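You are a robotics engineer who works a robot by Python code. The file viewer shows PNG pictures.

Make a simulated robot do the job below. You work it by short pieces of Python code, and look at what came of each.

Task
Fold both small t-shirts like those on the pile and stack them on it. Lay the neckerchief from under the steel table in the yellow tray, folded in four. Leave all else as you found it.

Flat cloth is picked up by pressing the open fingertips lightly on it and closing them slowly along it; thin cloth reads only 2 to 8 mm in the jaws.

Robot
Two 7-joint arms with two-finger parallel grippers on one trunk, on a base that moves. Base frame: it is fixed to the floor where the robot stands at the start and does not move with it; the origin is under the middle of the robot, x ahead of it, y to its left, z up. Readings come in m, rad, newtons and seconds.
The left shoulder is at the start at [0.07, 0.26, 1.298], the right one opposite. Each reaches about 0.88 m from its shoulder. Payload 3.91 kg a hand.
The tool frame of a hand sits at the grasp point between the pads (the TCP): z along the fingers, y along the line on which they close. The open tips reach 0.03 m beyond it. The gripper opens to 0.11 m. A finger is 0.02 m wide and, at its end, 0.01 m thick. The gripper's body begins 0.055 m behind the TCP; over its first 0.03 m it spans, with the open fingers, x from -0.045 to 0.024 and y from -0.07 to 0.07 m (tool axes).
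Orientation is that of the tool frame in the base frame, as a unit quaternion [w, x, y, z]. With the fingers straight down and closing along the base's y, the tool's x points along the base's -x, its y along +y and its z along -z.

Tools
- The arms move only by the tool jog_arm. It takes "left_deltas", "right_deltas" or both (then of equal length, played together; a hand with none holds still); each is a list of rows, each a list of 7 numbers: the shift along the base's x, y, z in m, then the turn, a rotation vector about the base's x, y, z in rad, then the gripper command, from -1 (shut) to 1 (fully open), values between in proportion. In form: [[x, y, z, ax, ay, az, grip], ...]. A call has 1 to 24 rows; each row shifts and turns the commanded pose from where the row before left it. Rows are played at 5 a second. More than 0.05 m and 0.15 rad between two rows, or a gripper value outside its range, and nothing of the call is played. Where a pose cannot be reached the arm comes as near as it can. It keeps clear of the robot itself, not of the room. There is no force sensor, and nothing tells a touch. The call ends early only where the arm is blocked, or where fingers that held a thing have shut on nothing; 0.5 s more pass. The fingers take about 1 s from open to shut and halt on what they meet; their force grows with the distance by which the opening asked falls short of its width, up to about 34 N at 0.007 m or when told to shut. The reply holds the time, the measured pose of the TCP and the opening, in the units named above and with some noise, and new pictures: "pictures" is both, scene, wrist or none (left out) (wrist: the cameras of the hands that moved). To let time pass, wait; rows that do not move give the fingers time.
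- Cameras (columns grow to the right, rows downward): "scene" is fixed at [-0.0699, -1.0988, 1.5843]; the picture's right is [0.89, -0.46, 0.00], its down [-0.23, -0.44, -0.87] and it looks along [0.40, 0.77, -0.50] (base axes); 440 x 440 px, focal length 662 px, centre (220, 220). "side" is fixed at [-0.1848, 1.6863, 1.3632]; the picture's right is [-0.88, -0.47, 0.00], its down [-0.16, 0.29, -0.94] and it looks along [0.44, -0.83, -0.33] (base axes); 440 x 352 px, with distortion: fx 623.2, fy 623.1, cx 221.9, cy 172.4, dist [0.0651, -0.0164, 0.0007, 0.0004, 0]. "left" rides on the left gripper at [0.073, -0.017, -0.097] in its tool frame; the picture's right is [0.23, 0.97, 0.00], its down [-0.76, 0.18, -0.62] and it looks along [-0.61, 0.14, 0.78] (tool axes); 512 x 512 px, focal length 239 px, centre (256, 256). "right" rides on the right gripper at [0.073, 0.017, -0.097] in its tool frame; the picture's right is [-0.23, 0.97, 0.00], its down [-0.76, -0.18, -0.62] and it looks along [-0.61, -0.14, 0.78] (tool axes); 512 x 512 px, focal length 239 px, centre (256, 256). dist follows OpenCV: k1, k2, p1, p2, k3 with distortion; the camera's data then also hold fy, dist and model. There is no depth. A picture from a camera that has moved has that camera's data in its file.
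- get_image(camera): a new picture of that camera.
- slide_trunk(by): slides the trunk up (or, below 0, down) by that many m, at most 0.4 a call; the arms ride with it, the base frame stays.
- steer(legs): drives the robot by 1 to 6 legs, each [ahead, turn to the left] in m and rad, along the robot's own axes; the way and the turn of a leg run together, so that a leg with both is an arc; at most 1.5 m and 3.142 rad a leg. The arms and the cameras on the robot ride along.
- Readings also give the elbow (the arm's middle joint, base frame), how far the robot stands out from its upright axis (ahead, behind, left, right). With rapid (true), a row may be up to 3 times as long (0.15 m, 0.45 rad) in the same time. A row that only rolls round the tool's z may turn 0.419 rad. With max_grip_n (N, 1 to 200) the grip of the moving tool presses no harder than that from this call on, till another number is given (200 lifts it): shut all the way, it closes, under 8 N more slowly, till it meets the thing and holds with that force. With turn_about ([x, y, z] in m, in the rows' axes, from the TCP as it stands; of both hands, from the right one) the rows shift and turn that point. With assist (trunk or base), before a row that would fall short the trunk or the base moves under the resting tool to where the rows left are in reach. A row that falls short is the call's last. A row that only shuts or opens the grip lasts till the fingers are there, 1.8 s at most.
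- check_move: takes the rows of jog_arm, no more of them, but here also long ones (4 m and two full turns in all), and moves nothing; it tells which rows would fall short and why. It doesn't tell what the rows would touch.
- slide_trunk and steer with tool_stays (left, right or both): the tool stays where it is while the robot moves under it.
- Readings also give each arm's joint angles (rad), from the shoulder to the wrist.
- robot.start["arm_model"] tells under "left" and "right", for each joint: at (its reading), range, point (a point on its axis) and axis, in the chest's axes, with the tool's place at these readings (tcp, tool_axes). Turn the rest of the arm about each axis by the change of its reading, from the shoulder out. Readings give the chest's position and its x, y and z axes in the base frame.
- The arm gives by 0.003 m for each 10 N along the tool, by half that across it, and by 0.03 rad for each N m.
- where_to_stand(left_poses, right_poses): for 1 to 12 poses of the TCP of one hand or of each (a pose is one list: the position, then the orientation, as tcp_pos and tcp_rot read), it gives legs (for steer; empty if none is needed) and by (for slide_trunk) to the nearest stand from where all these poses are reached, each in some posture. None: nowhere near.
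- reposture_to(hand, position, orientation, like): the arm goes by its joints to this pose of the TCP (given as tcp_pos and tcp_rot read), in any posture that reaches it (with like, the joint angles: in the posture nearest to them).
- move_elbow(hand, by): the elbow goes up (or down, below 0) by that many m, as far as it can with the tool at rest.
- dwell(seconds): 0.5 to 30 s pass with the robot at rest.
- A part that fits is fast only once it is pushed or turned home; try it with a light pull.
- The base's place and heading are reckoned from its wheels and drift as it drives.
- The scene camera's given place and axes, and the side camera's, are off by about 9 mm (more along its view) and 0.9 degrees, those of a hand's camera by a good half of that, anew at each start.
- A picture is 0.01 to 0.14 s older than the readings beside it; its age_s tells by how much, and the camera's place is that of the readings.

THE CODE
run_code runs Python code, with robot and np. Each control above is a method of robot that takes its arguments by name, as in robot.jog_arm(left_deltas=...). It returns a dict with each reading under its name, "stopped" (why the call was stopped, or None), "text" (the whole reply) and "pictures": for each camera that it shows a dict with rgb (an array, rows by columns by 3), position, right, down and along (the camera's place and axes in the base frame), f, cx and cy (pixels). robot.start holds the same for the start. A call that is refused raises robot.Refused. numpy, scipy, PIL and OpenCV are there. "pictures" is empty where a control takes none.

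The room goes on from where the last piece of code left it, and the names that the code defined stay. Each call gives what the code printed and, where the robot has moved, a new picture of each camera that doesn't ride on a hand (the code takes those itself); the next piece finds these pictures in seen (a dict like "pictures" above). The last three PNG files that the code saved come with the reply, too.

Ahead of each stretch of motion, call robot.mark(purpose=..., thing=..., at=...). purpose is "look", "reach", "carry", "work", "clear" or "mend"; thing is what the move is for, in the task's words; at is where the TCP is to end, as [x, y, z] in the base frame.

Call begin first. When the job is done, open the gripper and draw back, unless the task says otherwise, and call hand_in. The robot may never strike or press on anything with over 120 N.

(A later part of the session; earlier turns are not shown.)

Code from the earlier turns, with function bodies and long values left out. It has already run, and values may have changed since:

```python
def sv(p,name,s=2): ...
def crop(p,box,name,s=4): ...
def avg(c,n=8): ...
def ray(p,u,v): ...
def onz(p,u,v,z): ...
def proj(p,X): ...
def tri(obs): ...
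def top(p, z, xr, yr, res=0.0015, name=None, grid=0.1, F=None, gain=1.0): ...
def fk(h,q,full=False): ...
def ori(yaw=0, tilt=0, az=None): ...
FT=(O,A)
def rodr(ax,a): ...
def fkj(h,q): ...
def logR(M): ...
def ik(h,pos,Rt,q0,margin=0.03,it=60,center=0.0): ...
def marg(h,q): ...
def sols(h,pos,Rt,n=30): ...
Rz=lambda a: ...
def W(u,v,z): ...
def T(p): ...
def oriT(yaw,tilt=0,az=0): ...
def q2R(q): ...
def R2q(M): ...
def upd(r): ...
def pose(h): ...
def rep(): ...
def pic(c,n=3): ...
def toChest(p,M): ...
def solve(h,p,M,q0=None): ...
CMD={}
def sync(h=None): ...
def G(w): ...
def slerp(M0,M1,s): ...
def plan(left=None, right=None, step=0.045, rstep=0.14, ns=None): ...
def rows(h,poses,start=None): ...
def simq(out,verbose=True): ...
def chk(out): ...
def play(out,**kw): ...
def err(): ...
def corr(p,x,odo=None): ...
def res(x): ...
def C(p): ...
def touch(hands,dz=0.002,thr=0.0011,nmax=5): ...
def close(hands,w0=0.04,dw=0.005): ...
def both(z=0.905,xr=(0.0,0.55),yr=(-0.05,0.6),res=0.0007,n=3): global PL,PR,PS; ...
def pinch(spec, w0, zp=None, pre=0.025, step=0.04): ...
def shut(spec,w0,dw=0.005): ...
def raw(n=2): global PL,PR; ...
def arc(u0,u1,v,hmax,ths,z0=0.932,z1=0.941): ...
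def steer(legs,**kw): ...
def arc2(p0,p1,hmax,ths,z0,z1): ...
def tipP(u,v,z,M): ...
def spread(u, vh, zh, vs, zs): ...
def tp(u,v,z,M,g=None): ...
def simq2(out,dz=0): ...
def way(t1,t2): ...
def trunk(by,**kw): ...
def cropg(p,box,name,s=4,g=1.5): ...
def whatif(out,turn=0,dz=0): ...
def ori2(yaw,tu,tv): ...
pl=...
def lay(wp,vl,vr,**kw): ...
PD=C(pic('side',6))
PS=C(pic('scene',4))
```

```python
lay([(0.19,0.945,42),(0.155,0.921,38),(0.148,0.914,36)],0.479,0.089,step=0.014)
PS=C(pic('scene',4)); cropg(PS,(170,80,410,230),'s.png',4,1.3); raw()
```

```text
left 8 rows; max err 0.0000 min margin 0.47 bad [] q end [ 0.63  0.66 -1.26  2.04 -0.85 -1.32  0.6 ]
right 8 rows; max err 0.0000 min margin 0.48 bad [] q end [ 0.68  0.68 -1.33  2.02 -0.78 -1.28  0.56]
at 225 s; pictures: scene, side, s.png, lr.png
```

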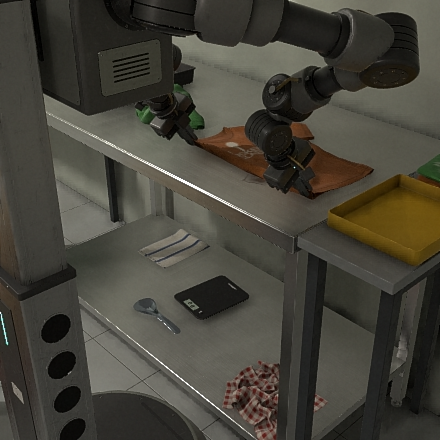

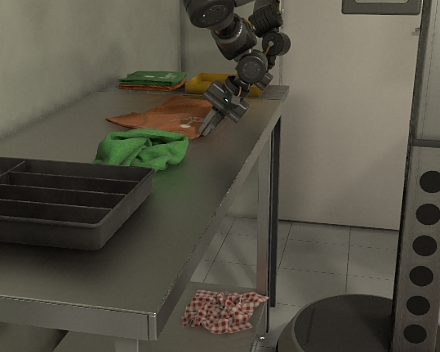

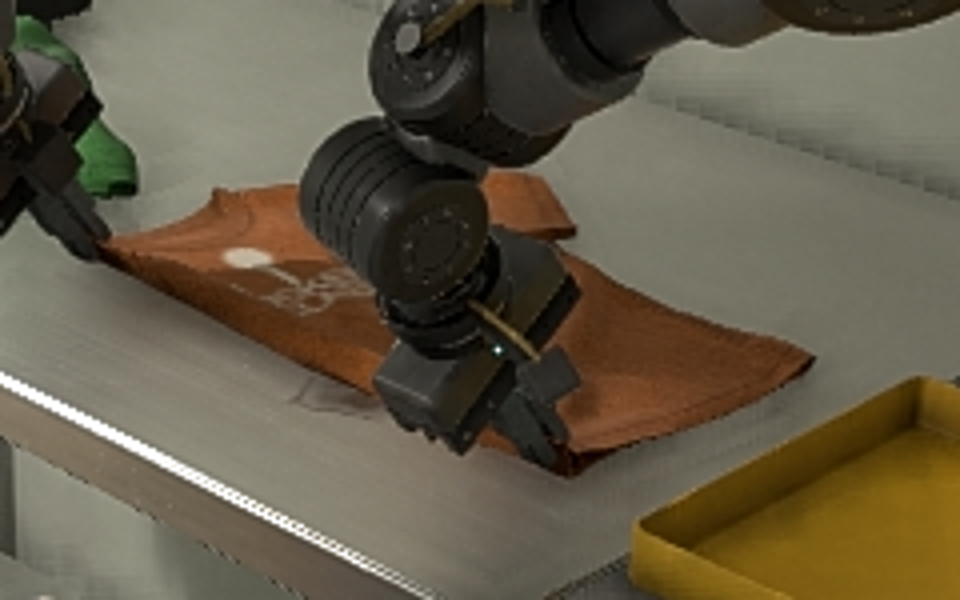

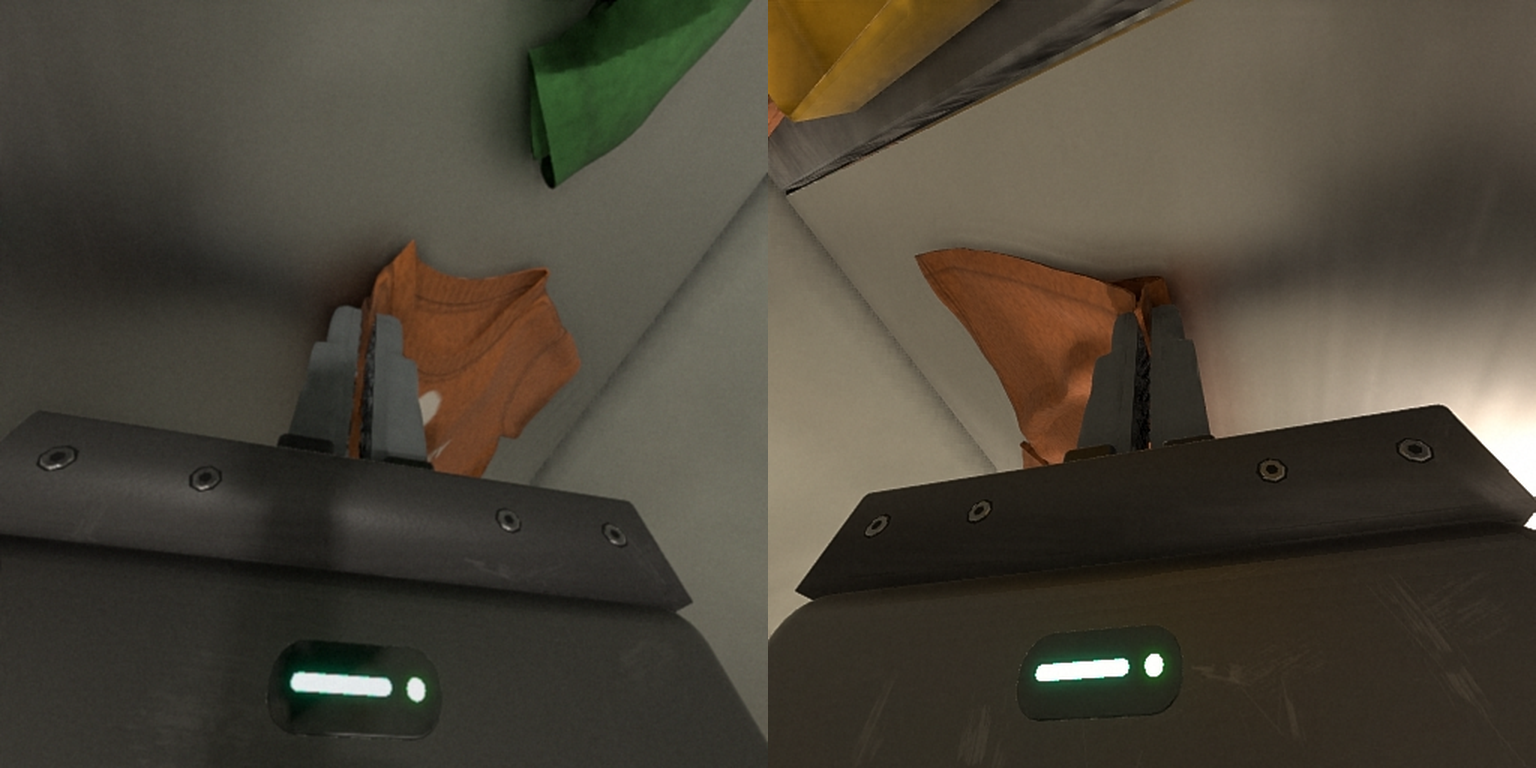

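```python
def letgo(hands,w=0.026,back=0.035,up=0.02):
    # the lower finger stays, the upper one opens; then draw back along the tool
    kw={}
    for h in hands:
        p,M,g=CMD[h]; y=M[:,1]*np.sign(M[2,1] if abs(M[2,1])>1e-6 else 1); p1=p+y*(w-0.005)/2*0.7
        kw[h]=[(p1,None,G(w)),(None,None,None),(p1-M[:,2]*back+[0,0,up],None,None)]
    pl=plan(**kw,ns=[3,1,3]); assert simq(pl,False); play(pl)
robot.mark(purpose='clear',thing='orange t-shirt',at=W(0.11,0.09,0.99).tolist())
letgo(['left','right'])
robot.mark(purpose='reach',thing='orange t-shirt',at=W(0.30,0.09,0.93).tolist())
pl=plan(left=[tp(0.28,0.47,1.03,oriT(-90),G(0.09))],right=[tp(0.28,0.10,1.03,oriT(90),G(0.09))]); assert simq(pl); play(pl)
both(z=0.905,xr=(0.05,0.55),yr=(0,0.6),res=0.0006)
```

```text
left 5 rows; max err 0.0000 min margin 0.32 bad [] q end [ 1.66  0.28 -2.08  1.33 -1.12  0.2   1.08]
right 5 rows; max err 0.0000 min margin 0.34 bad [] q end [ 1.66  0.26 -2.08  1.29 -1.12  0.21  1.04]
at 229 s; pictures: scene, side, l.png, r.png, s.png
```

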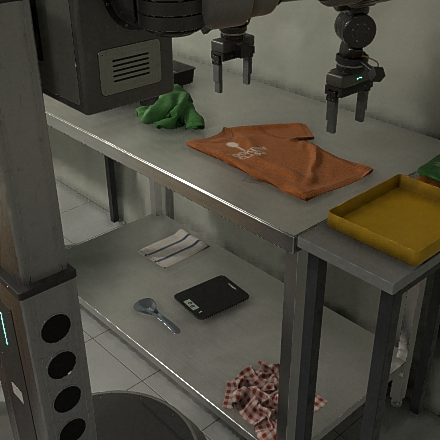

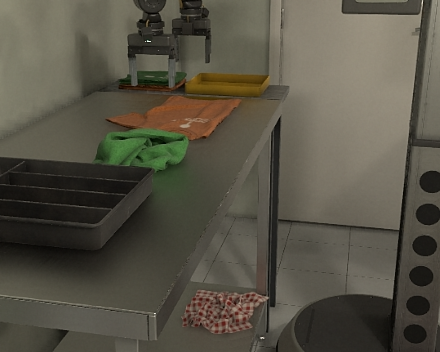

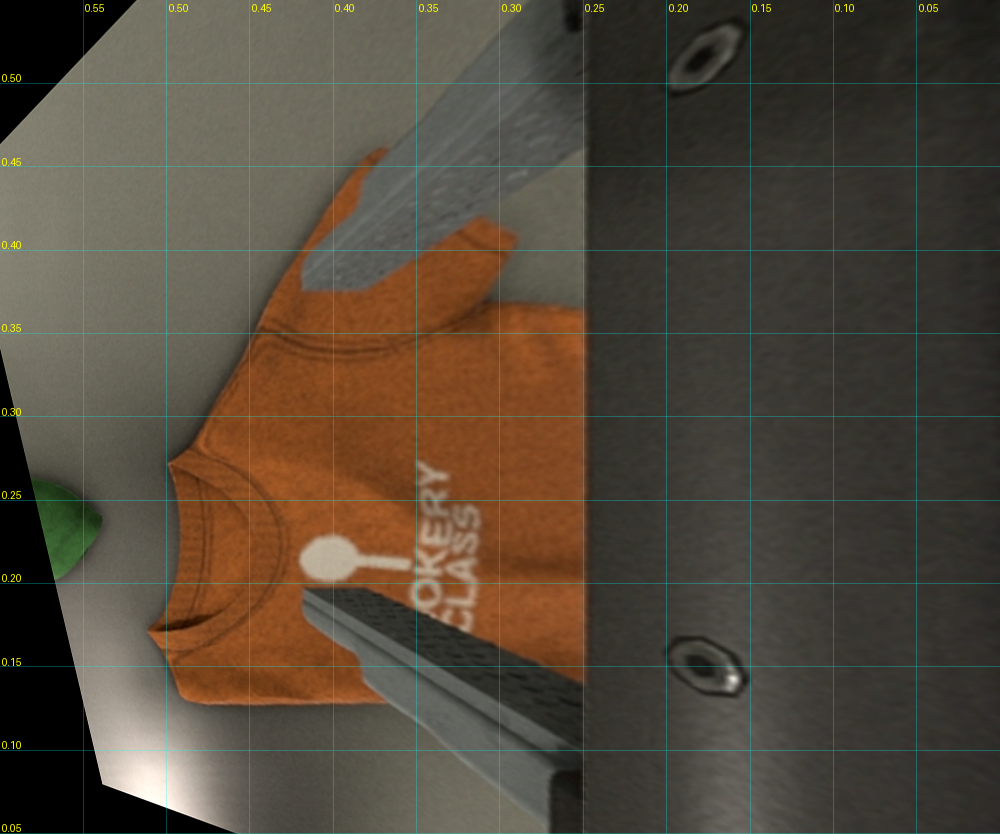

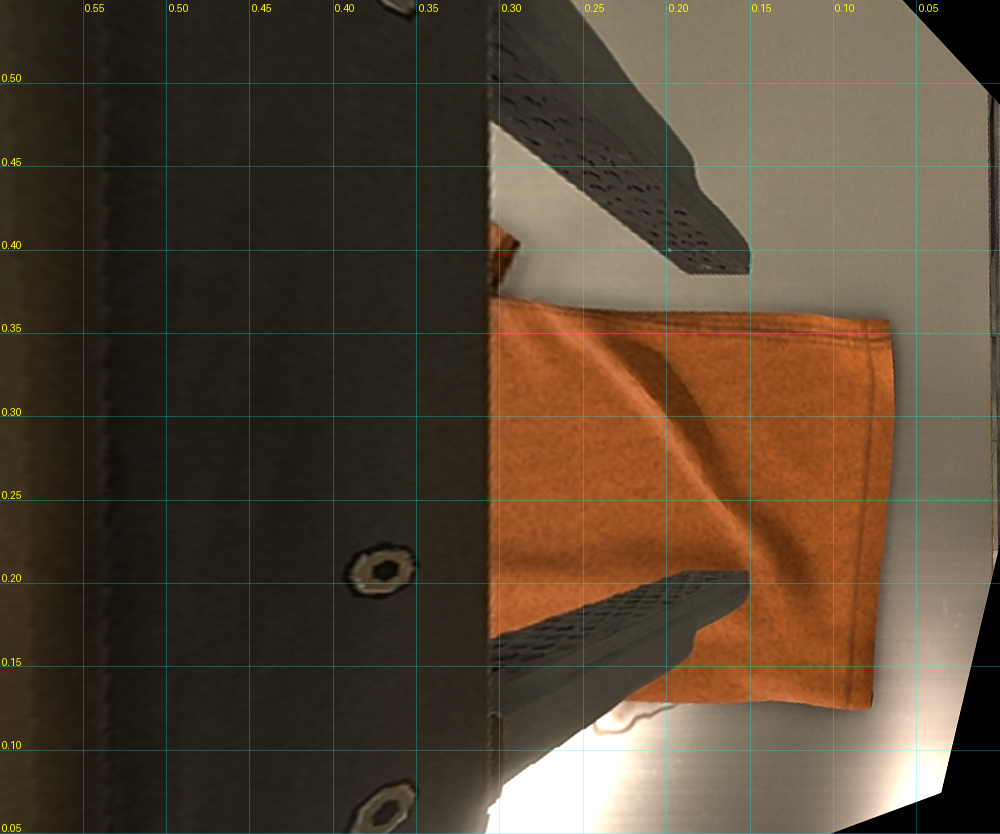

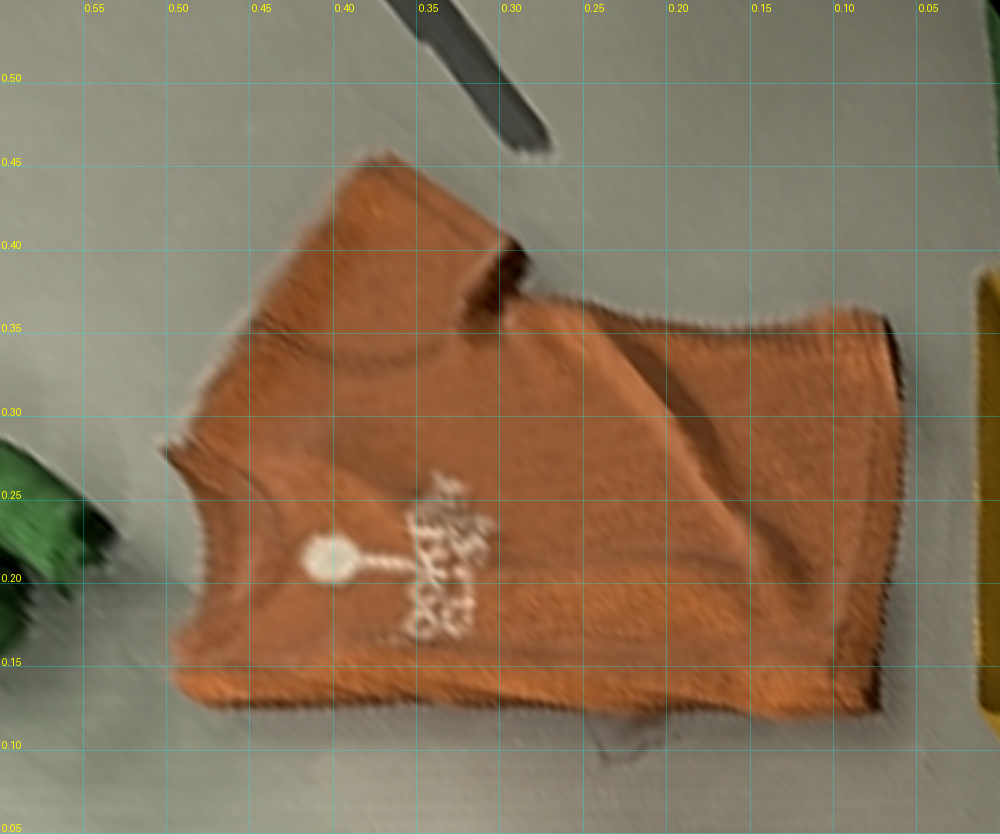

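```python
trunk(-0.09)
spec={'left':((0.301,0.451),oriT(-92),(0,0)),'right':((0.290,0.082),oriT(89),(0,0))}
pinch(spec,0.04); 
robot.mark(purpose='work',thing='orange t-shirt',at=W(0.32,0.075,0.94).tolist())
shut(spec,0.04); raw()
```

```text
left 5 rows; max err 0.0000 min margin 0.33 bad [] q end [ 1.55  0.19 -2.06  1.09 -1.12  0.2   0.94]
right 5 rows; max err 0.0000 min margin 0.33 bad [] q end [ 1.55  0.26 -2.05  1.15 -1.11  0.18  0.94]
left meas [0.3002 0.4515 0.9324] d [-0.0008  0.0005  0.0022] rot [-0.     0.003 -0.003] w 0.0406
right meas [0.2904 0.0827 0.9323] d [0.0004 0.0007 0.0021] rot [0.003 0.    0.004] w 0.04
left meas [0.3005 0.4514 0.9323] d [-0.0005  0.0004  0.0021] rot [-0.003  0.002 -0.007] w 0.0042
right meas [0.2904 0.0831 0.9323] d [0.0004 0.0011 0.0021] rot [-0.002 -0.003  0.006] w 0.0022
at 240 s; pictures: scene, side, lr.png
```

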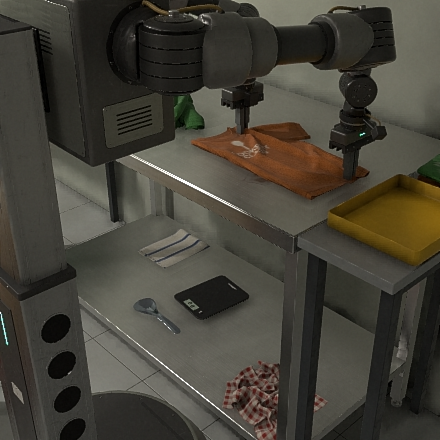

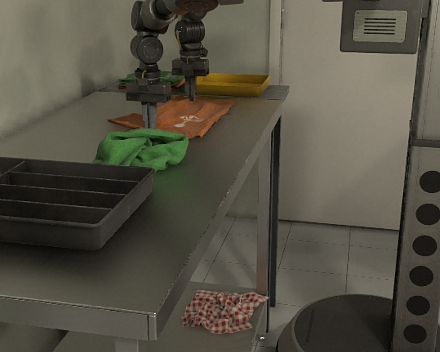

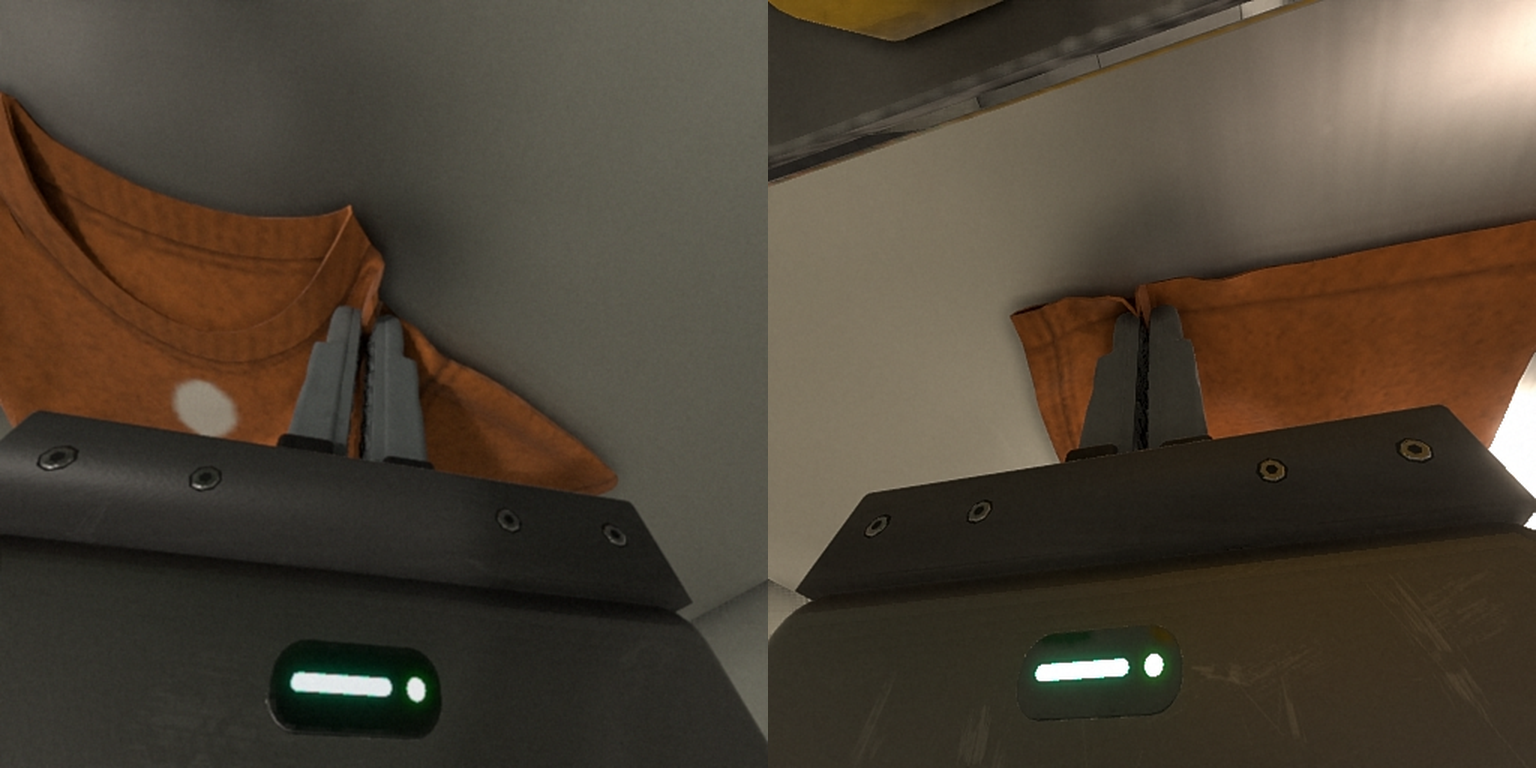

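```python
robot.mark(purpose='mend',thing='hem of the orange t-shirt',at=W(0.29,0.1,0.93).tolist())
pl=plan(right=[(W(0.288,0.09,0.955),None,None)],step=0.01); play(pl)
PR=C(pic('right',3)); top(PR,0.902,(0.18,0.40),(0.02,0.22),res=0.00022,F=FT,grid=0.02,name='a.png',gain=1.5)
```

```text
at 241 s; pictures: scene, side, a.png
```

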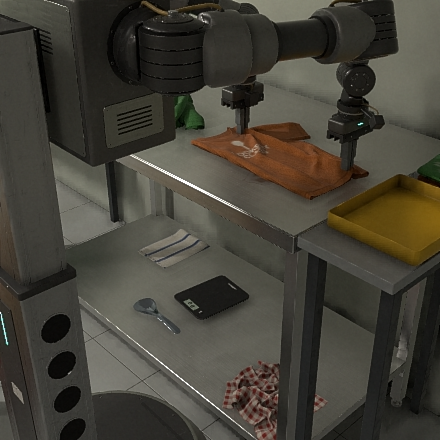

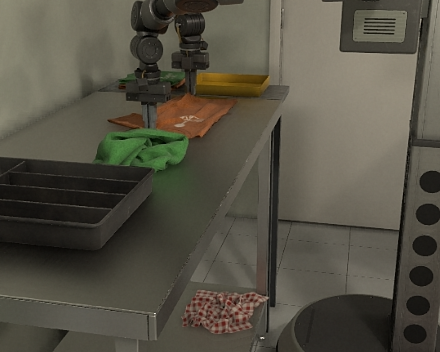

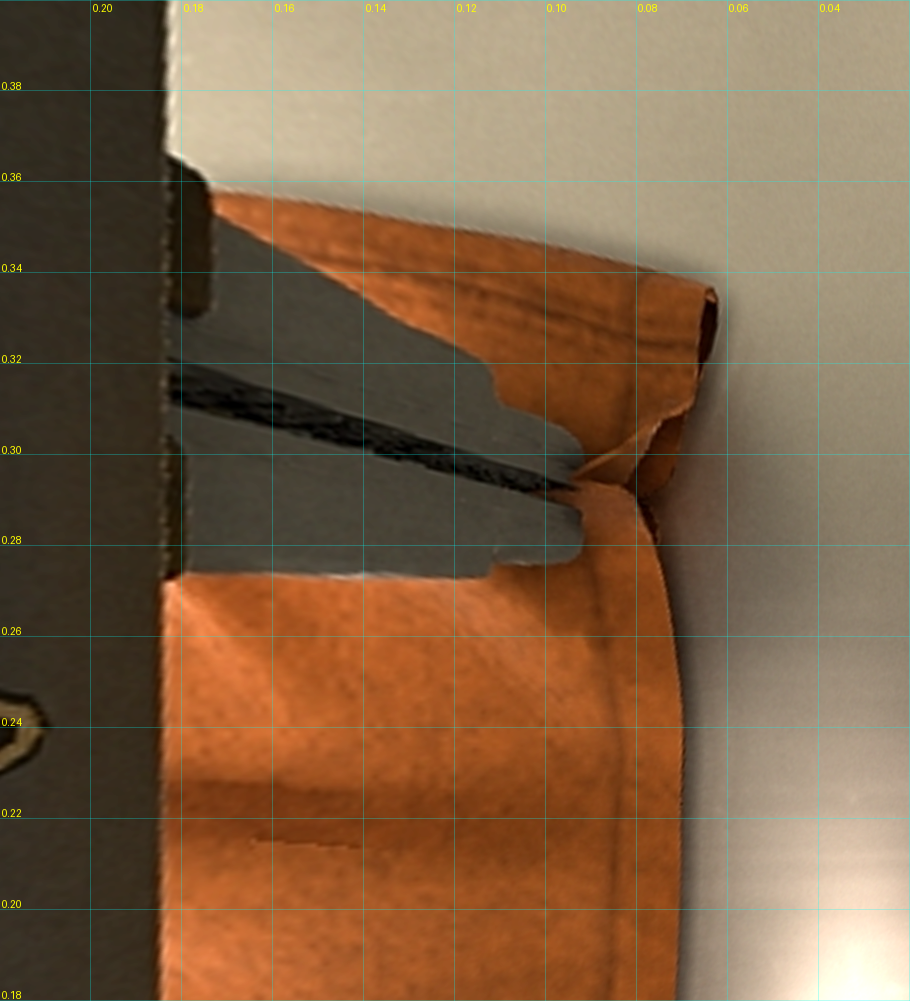

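```python
pl=plan(right=[(W(0.290,0.084,0.9315),None,None),(None,None,G(0.04)),(W(0.290,0.088,0.945),None,None),(W(0.291,0.108,0.943),None,None),(W(0.291,0.108,0.9302),None,None),(None,None,None)],ns=[3,5,1,1,2,1]); play(pl)
shut({'right':(None,None,(0,0))},0.04)
PR=C(pic('right',3)); cropg(PR,(120,100,420,320),'a.png',3)
```

```text
left meas [0.3007 0.4516 0.9323] d [-0.0003  0.0006  0.0021] rot [-0.003  0.002 -0.006] w 0.0042
right meas [0.2908 0.1084 0.9322] d [-0.0002  0.0004  0.002 ] rot [ 0.002 -0.007  0.004] w 0.0034
at 252 s; pictures: scene, side, a.png
```

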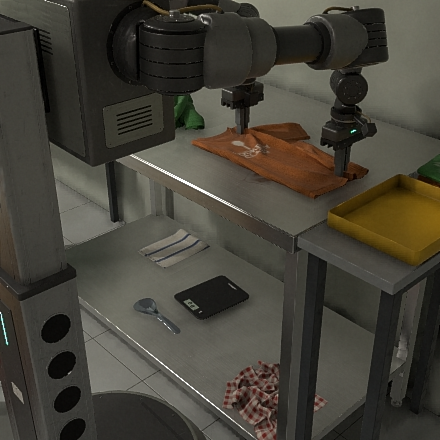

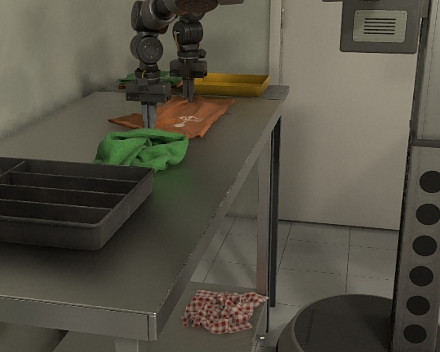

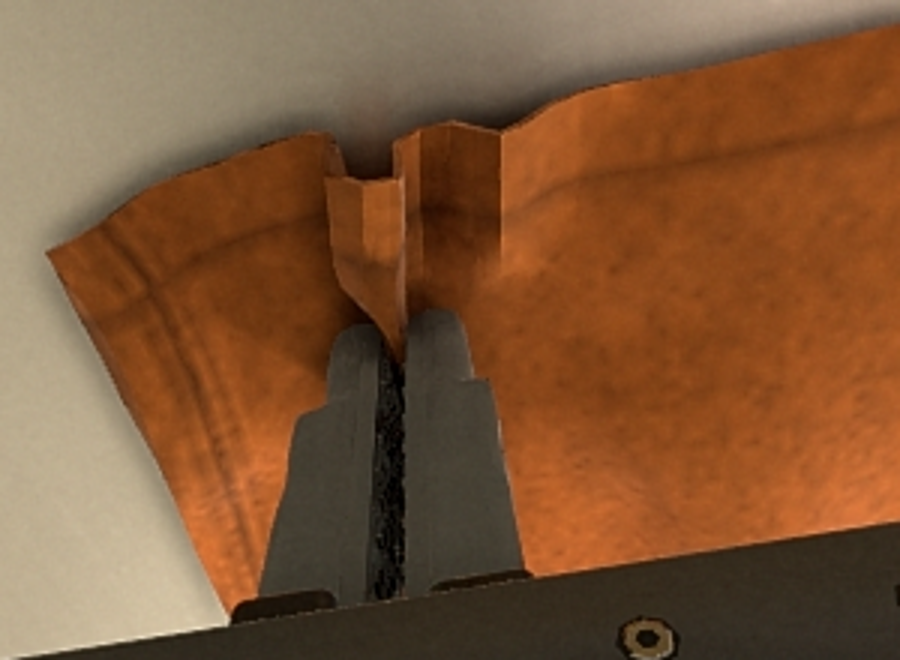

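```python
robot.mark(purpose='work',thing='orange t-shirt',at=W(0.31,0.1,0.94).tolist())
wp=[(0.293,0.94,-3),(0.25,1.01,-10),(0.18,1.05,-20),(0.115,1.058,-25)]
pl=plan(left=[tp(u+0.004,0.454,z,ori2(-90,t,0)) for u,z,t in wp],right=[tp(u-0.004,0.099,z-0.003,ori2(90,t,0)) for u,z,t in wp],step=[0.014,0.022,0.022,0.022]); assert simq(pl); play(pl); err()
PS=C(pic('scene',4)); cropg(PS,(160,60,400,220),'s.png',4,1.3); PD=C(pic('side',6)); cropg(PD,(120,40,280,150),'d.png',6,1.3); raw()
```

```text
left 14 rows; max err 0.0000 min margin 0.32 bad [] q end [ 1.97  0.3  -2.19  1.75 -1.1   0.72  1.39]
right 14 rows; max err 0.0000 min margin 0.31 bad [] q end [ 1.97  0.32 -2.21  1.77 -1.11  0.71  1.34]
left meas [0.1306 0.4539 1.086 ] d [-0.0011 -0.0001  0.0008] rot [-0.001 -0.003 -0.006] w 0.0042
right meas [0.1237 0.0997 1.0829] d [0.0001 0.0007 0.0007] rot [-0.    -0.003  0.004] w 0.0034
at 256 s; pictures: scene, side, s.png, d.png, lr.png
```

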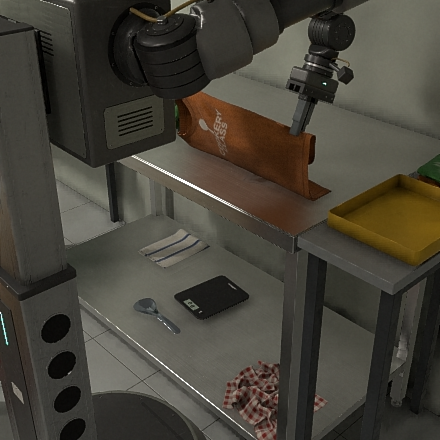

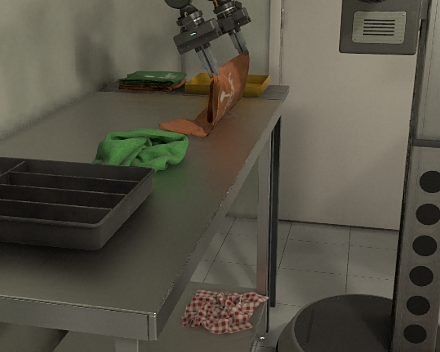

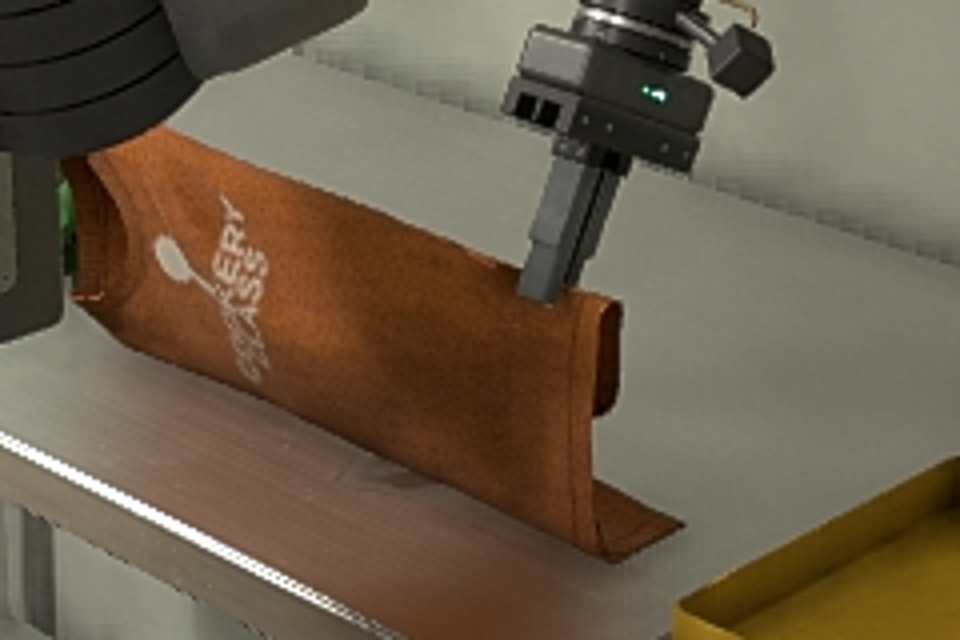

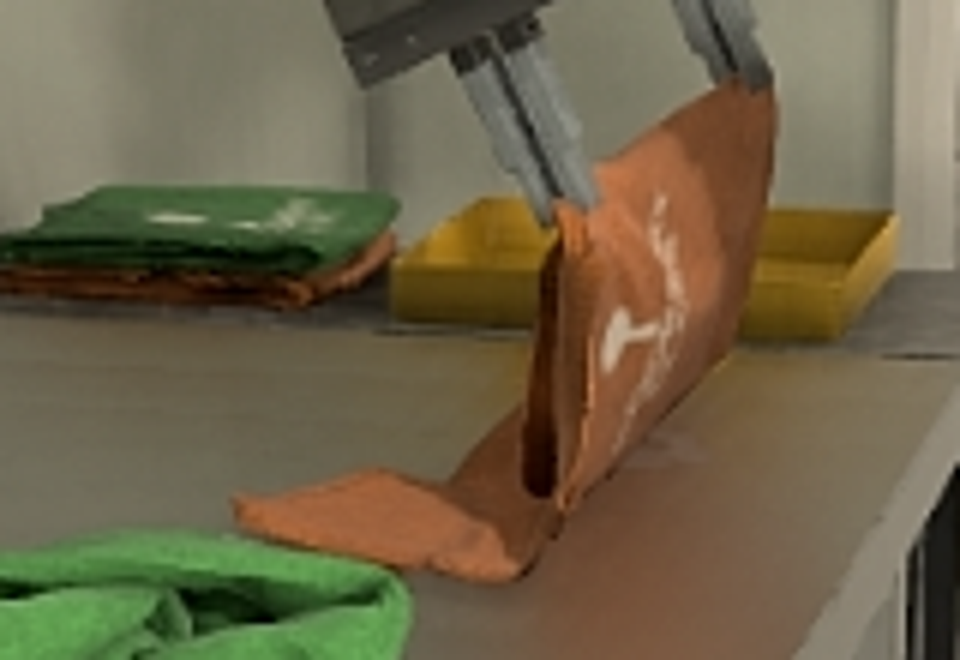

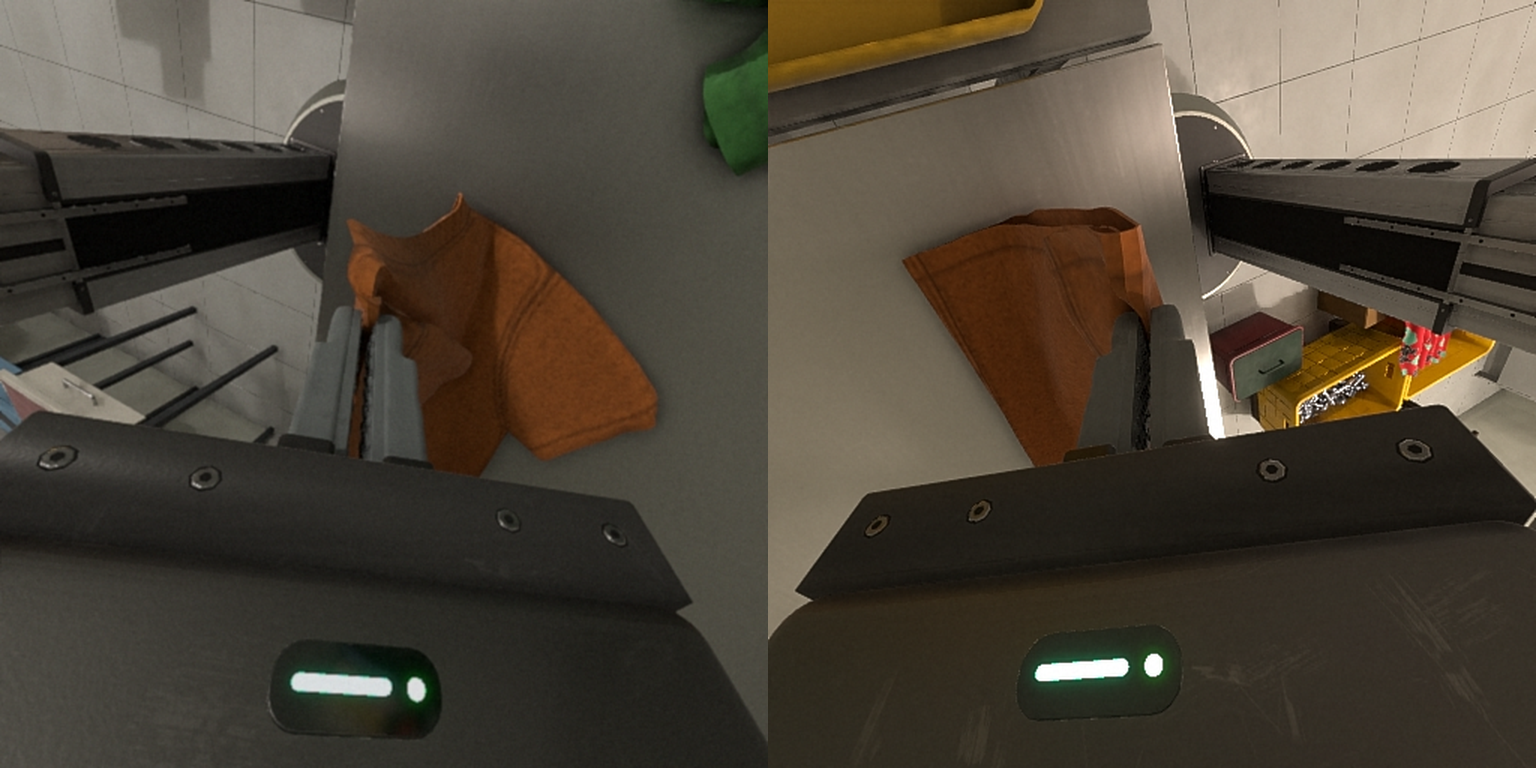

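```python
def lay2(wp,step):
    pl=plan(left=[tp(u+0.004,0.454,z,ori2(-90,t,0)) for u,z,t in wp],right=[tp(u-0.004,0.099,z-0.002,ori2(90,t,0)) for u,z,t in wp],step=step); assert simq(pl); play(pl)
lay2([(0.14,1.04,-28),(0.175,1.018,-30),(0.24,0.968,-32),(0.26,0.958,-32)],0.018)
PS=C(pic('scene',4)); cropg(PS,(160,60,400,220),'s.png',4,1.3); PD=C(pic('side',6)); cropg(PD,(120,40,280,150),'d.png',6,1.3); raw()
```

```text
left 12 rows; max err 0.0784 min margin 0.02 bad [8, 9, 10, 11] q end [ 1.59 -0.13 -2.55  0.66 -1.23  1.29  0.74]
right 12 rows; max err 0.0832 min margin 0.02 bad [8, 9, 10, 11] q end [ 1.56 -0.14 -2.55  0.64 -1.31  1.27  0.64]
Traceback (most recent call last):
  File "code78", line 4, in <module>
    lay2([(0.14,1.04,-28),(0.175,1.018,-30),(0.24,0.968,-32),(0.26,0.958,-32)],0.018)
    ~~~~^^^^^^^^^^^^^^^^^^^^^^^^^^^^^^^^^^^^^^^^^^^^^^^^^^^^^^^^^^^^^^^^^^^^^^^^^^^^^
  File "code78", line 3, in lay2
    pl=plan(left=[tp(u+0.004,0.454,z,ori2(-90,t,0)) for u,z,t in wp],right=[tp(u-0.004,0.099,z-0.002,ori2(90,t,0)) for u,z,t in wp],step=step); assert simq(pl); play(pl)
                                                                                                                                                       ~~~~^^^^
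AssertionError
at 256 s; pictures: none, as the robot has not moved
```

```python
for dz in (0,-0.08,0.06):
  for ts in ((-27,-25,-18,-12,-6),(-27,-26,-22,-17,-12),(-25,-22,-14,-8,-3)):
    wp=list(zip((0.14,0.175,0.24,0.28,0.30),(1.04,1.018,0.968,0.945,0.914),ts))
    pl=plan(left=[tp(u+0.004,0.454,z,ori2(-90,t,0)) for u,z,t in wp],step=0.018); print(dz,ts,end=' '); whatif(pl,0,dz)
```

```text
0 (-27, -25, -18, -12, -6) left 15 rows; max err 0.0000 min margin 0.26 bad [] q end [ 1.59  0.1  -2.19  0.93 -1.13  0.45  0.91]
0 (-27, -26, -22, -17, -12) left 15 rows; max err 0.0000 min margin 0.09 bad [] q end [ 1.57 -0.03 -2.42  0.72 -1.1   0.77  0.86]
0 (-25, -22, -14, -8, -3) left 15 rows; max err 0.0000 min margin 0.32 bad [] q end [ 1.59  0.15 -2.13  1.03 -1.12  0.34  0.95]
-0.08 (-27, -25, -18, -12, -6) left 15 rows; max err 0.0000 min margin 0.21 bad [] q end [ 1.77  0.12 -2.24  1.08 -1.14  0.56  0.99]
-0.08 (-27, -26, -22, -17, -12) left 15 rows; max err 0.0000 min margin 0.07 bad [] q end [ 1.75  0.01 -2.4   0.89 -1.13  0.81  0.91]
-0.08 (-25, -22, -14, -8, -3) left 15 rows; max err 0.0000 min margin 0.28 bad [] q end [ 1.78  0.17 -2.19  1.17 -1.13  0.45  1.04]
0.06 (-27, -25, -18, -12, -6) left 15 rows; max err 0.0000 min margin 0.28 bad [] q end [ 1.44  0.05 -2.17  0.73 -1.12  0.42  0.81]
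0.06 (-27, -26, -22, -17, -12) left 15 rows; max err 0.0002 min margin 0.02 bad [] q end [ 1.42 -0.1  -2.55  0.5  -1.01  0.86  0.85]
0.06 (-25, -22, -14, -8, -3) left 15 rows; max err 0.0000 min margin 0.33 bad [] q end [ 1.45  0.11 -2.08  0.85 -1.12  0.28  0.84]
at 256 s; pictures: none, as the robot has not moved
```

```python
lay2([(0.14,1.04,-27),(0.175,1.018,-26),(0.24,0.968,-22),(0.262,0.957,-20)],0.018)
PS=C(pic('scene',4)); cropg(PS,(160,60,400,220),'s.png',4,1.3); PD=C(pic('side',6)); cropg(PD,(120,40,280,150),'d.png',6,1.3); raw()
```

```text
left 12 rows; max err 0.0000 min margin 0.10 bad [] q end [ 1.69 -0.01 -2.47  0.89 -1.12  0.92  0.91]
right 12 rows; max err 0.0000 min margin 0.11 bad [] q end [ 1.69  0.01 -2.46  0.91 -1.14  0.89  0.87]
at 259 s; pictures: scene, side, s.png, d.png, lr.png
```

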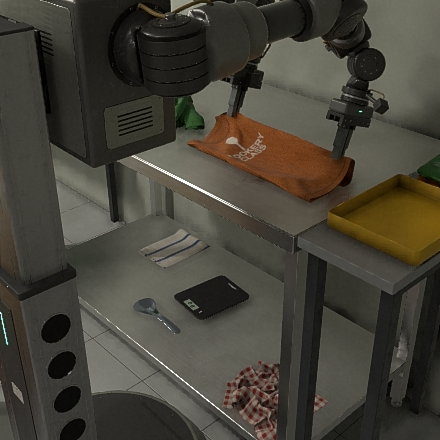

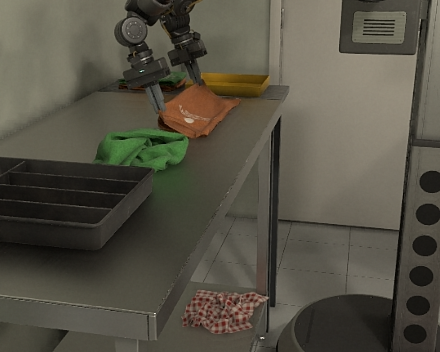

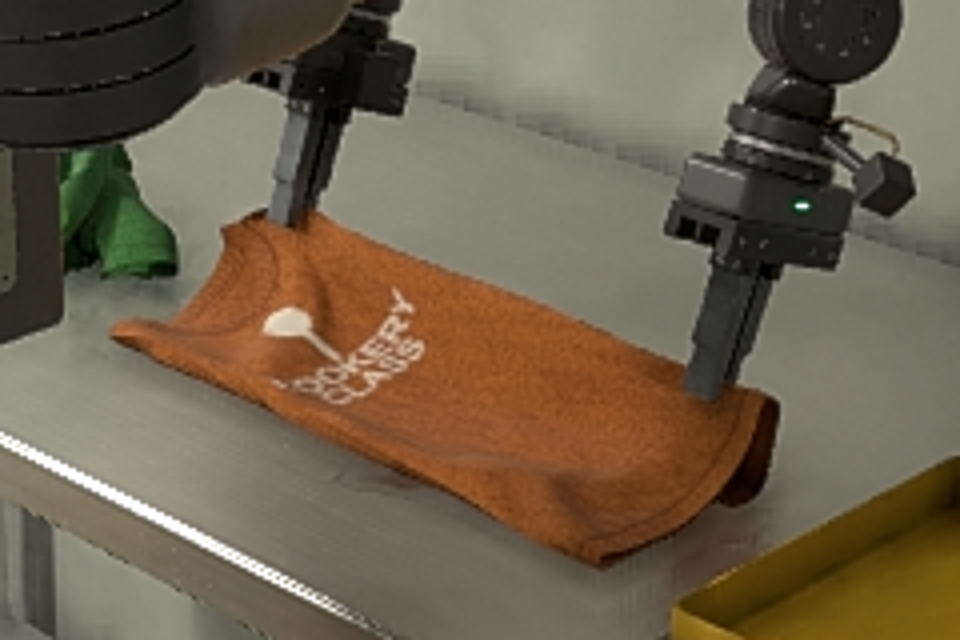

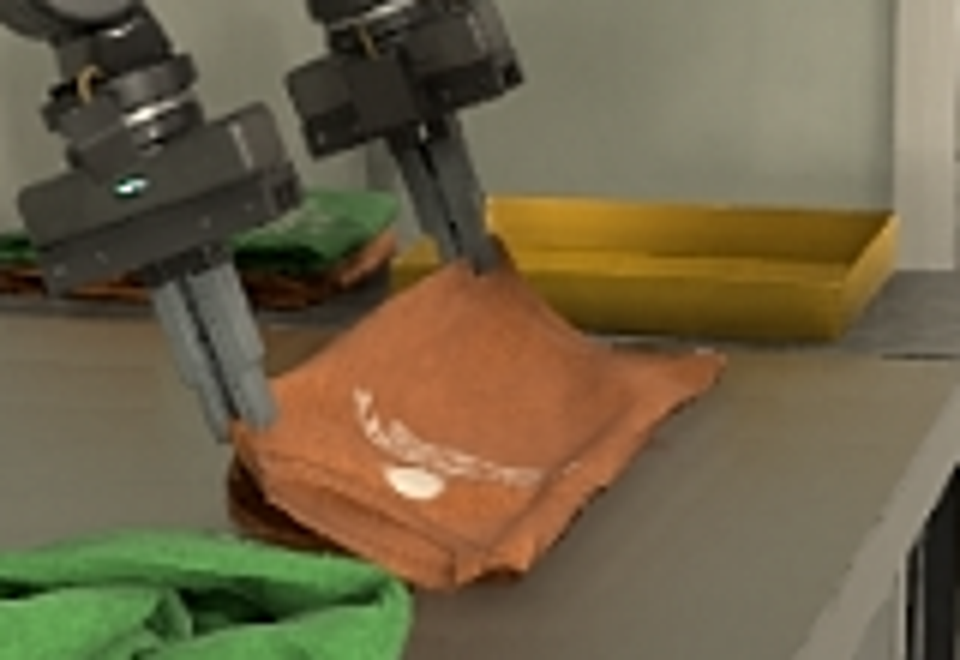

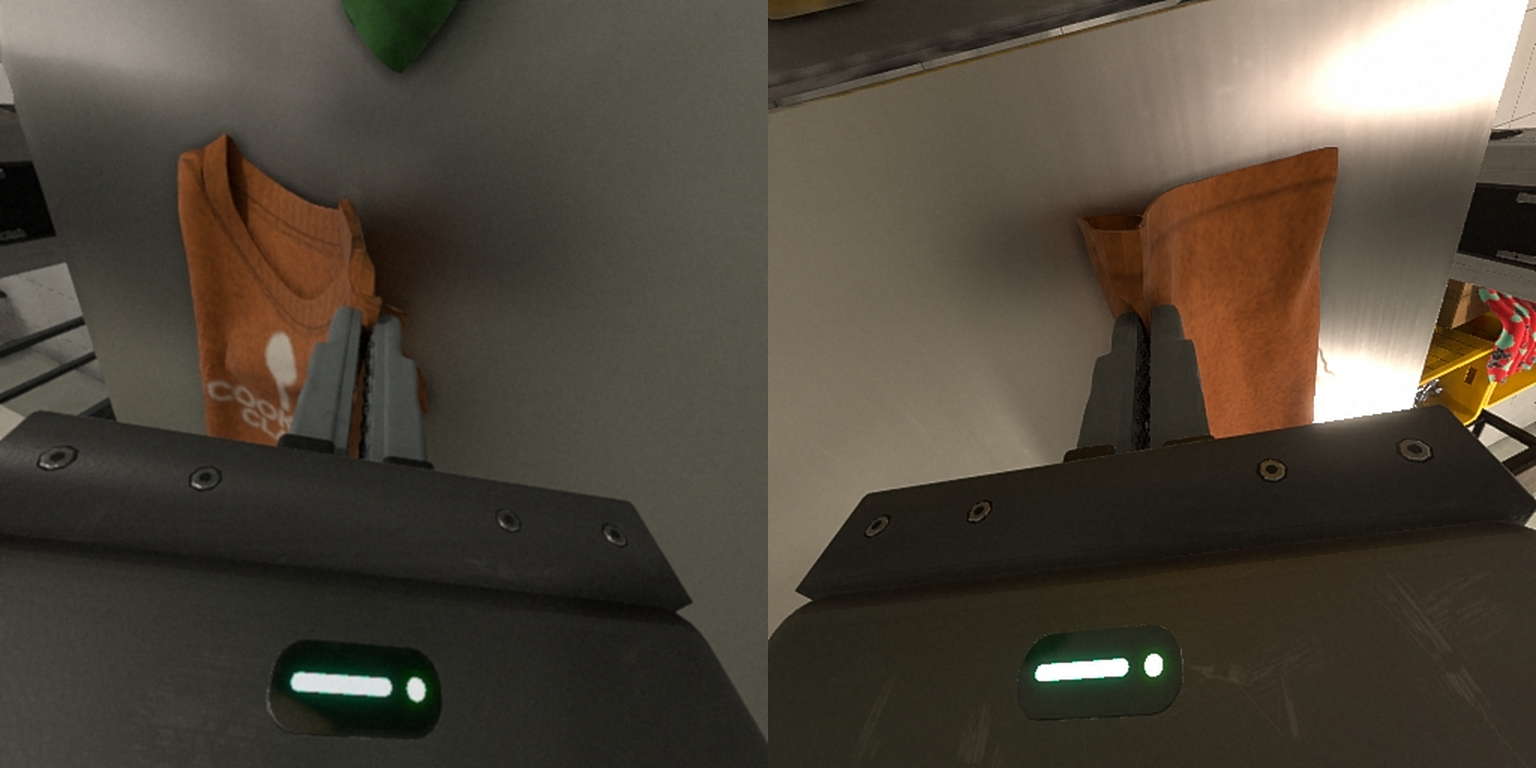

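```python
lay2([(0.292,0.942,-15),(0.316,0.922,-8),(0.32,0.915,-6)],0.012)
PS=C(pic('scene',4)); cropg(PS,(160,60,400,220),'s.png',4,1.3); raw()
```

```text
left 7 rows; max err 0.0000 min margin 0.09 bad [] q end [ 1.57  0.02 -2.27  0.75 -1.13  0.57  0.83]
right 7 rows; max err 0.0000 min margin 0.10 bad [] q end [ 1.57  0.04 -2.25  0.77 -1.14  0.54  0.8 ]
at 261 s; pictures: scene, side, s.png, lr.png
```

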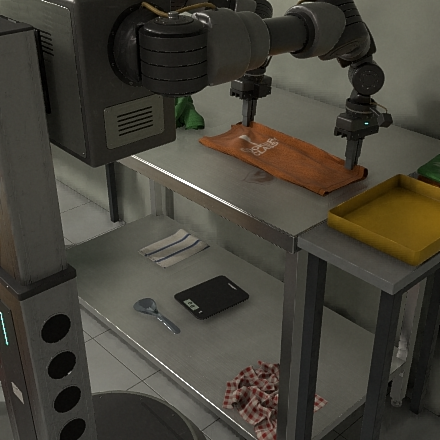

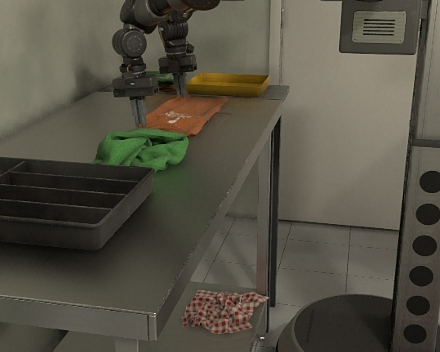

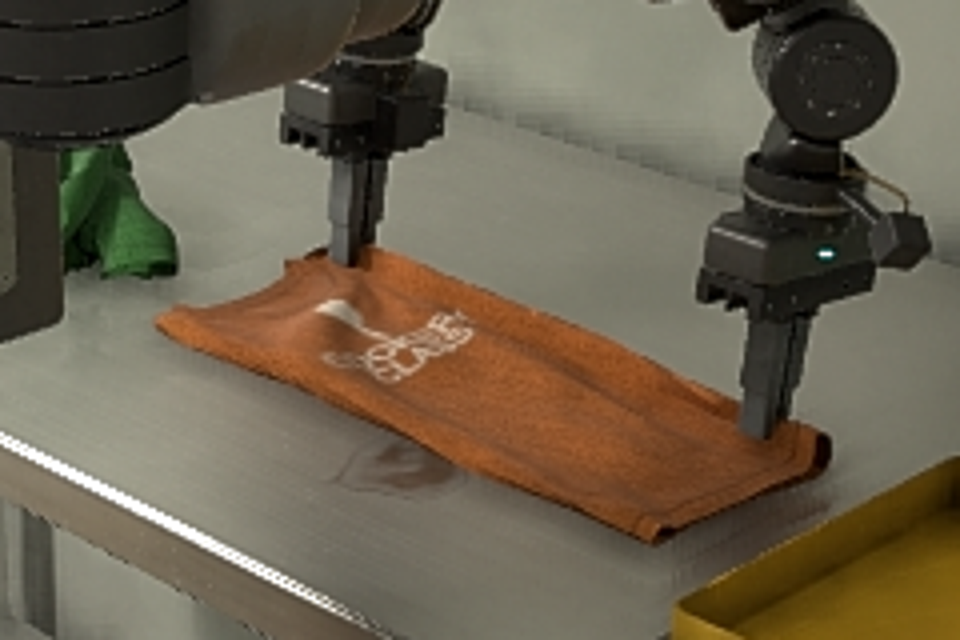

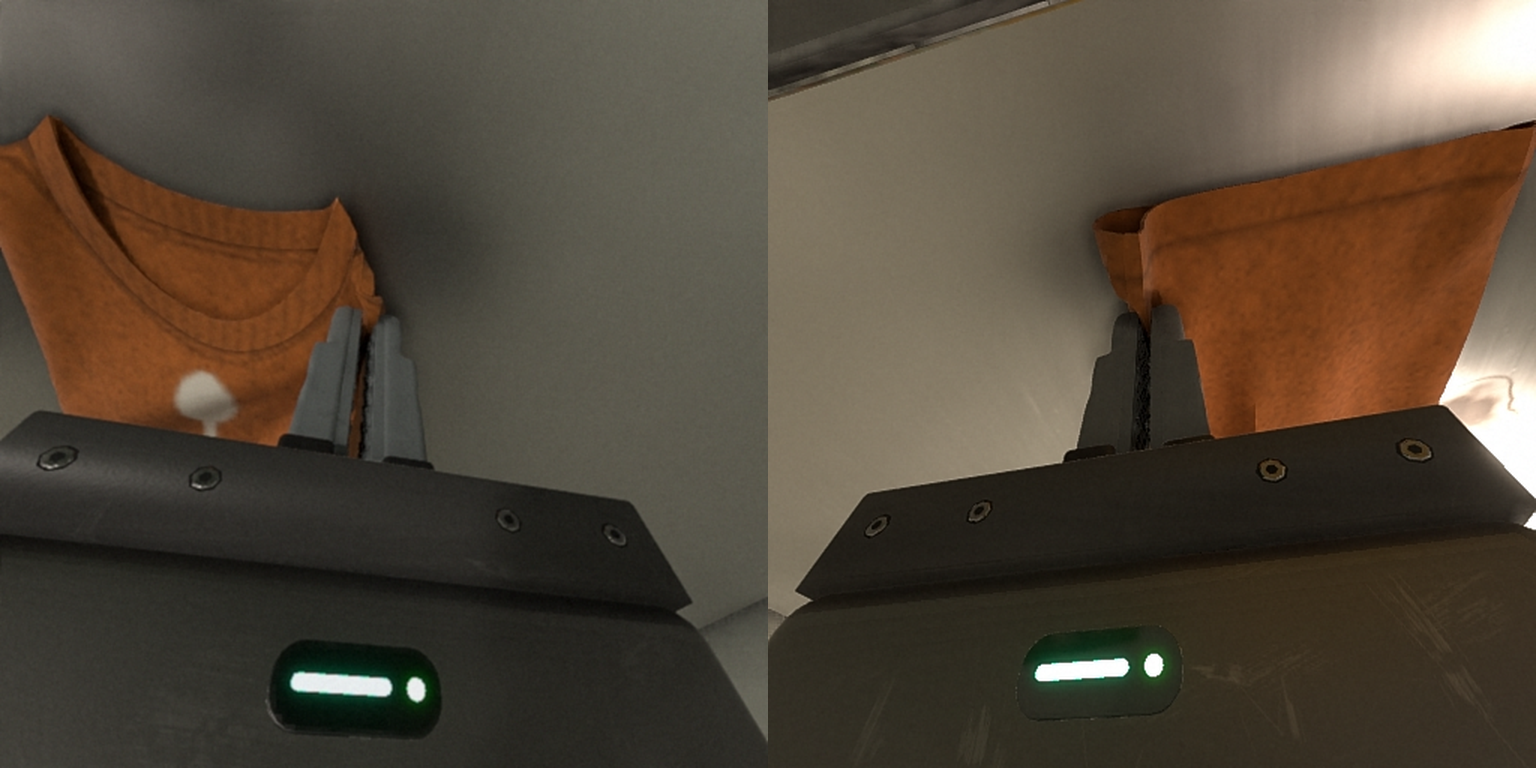

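```python
import inspect
rep()
```

```text
t 261.1 base T [-0.319  0.288] hd -0.014 chest z 1.3101
left [0.327  0.4546 0.9459] w 0.0042 q [ 1.57  0.03 -2.26  0.75 -1.14  0.56  0.83] elb [0.13 0.53 1.29]
right [0.3192 0.1003 0.944 ] w 0.0034 q [ 1.57  0.04 -2.26  0.78 -1.13  0.55  0.8 ] elb [0.12 0.03 1.29]
at 261 s; pictures: none, as the robot has not moved
```

```python
both(0.91,(0.05,0.5),(-0.02,0.6),0.0007)
raw()
```

```text
at 261 s; pictures: r.png, s.png, lr.png
```

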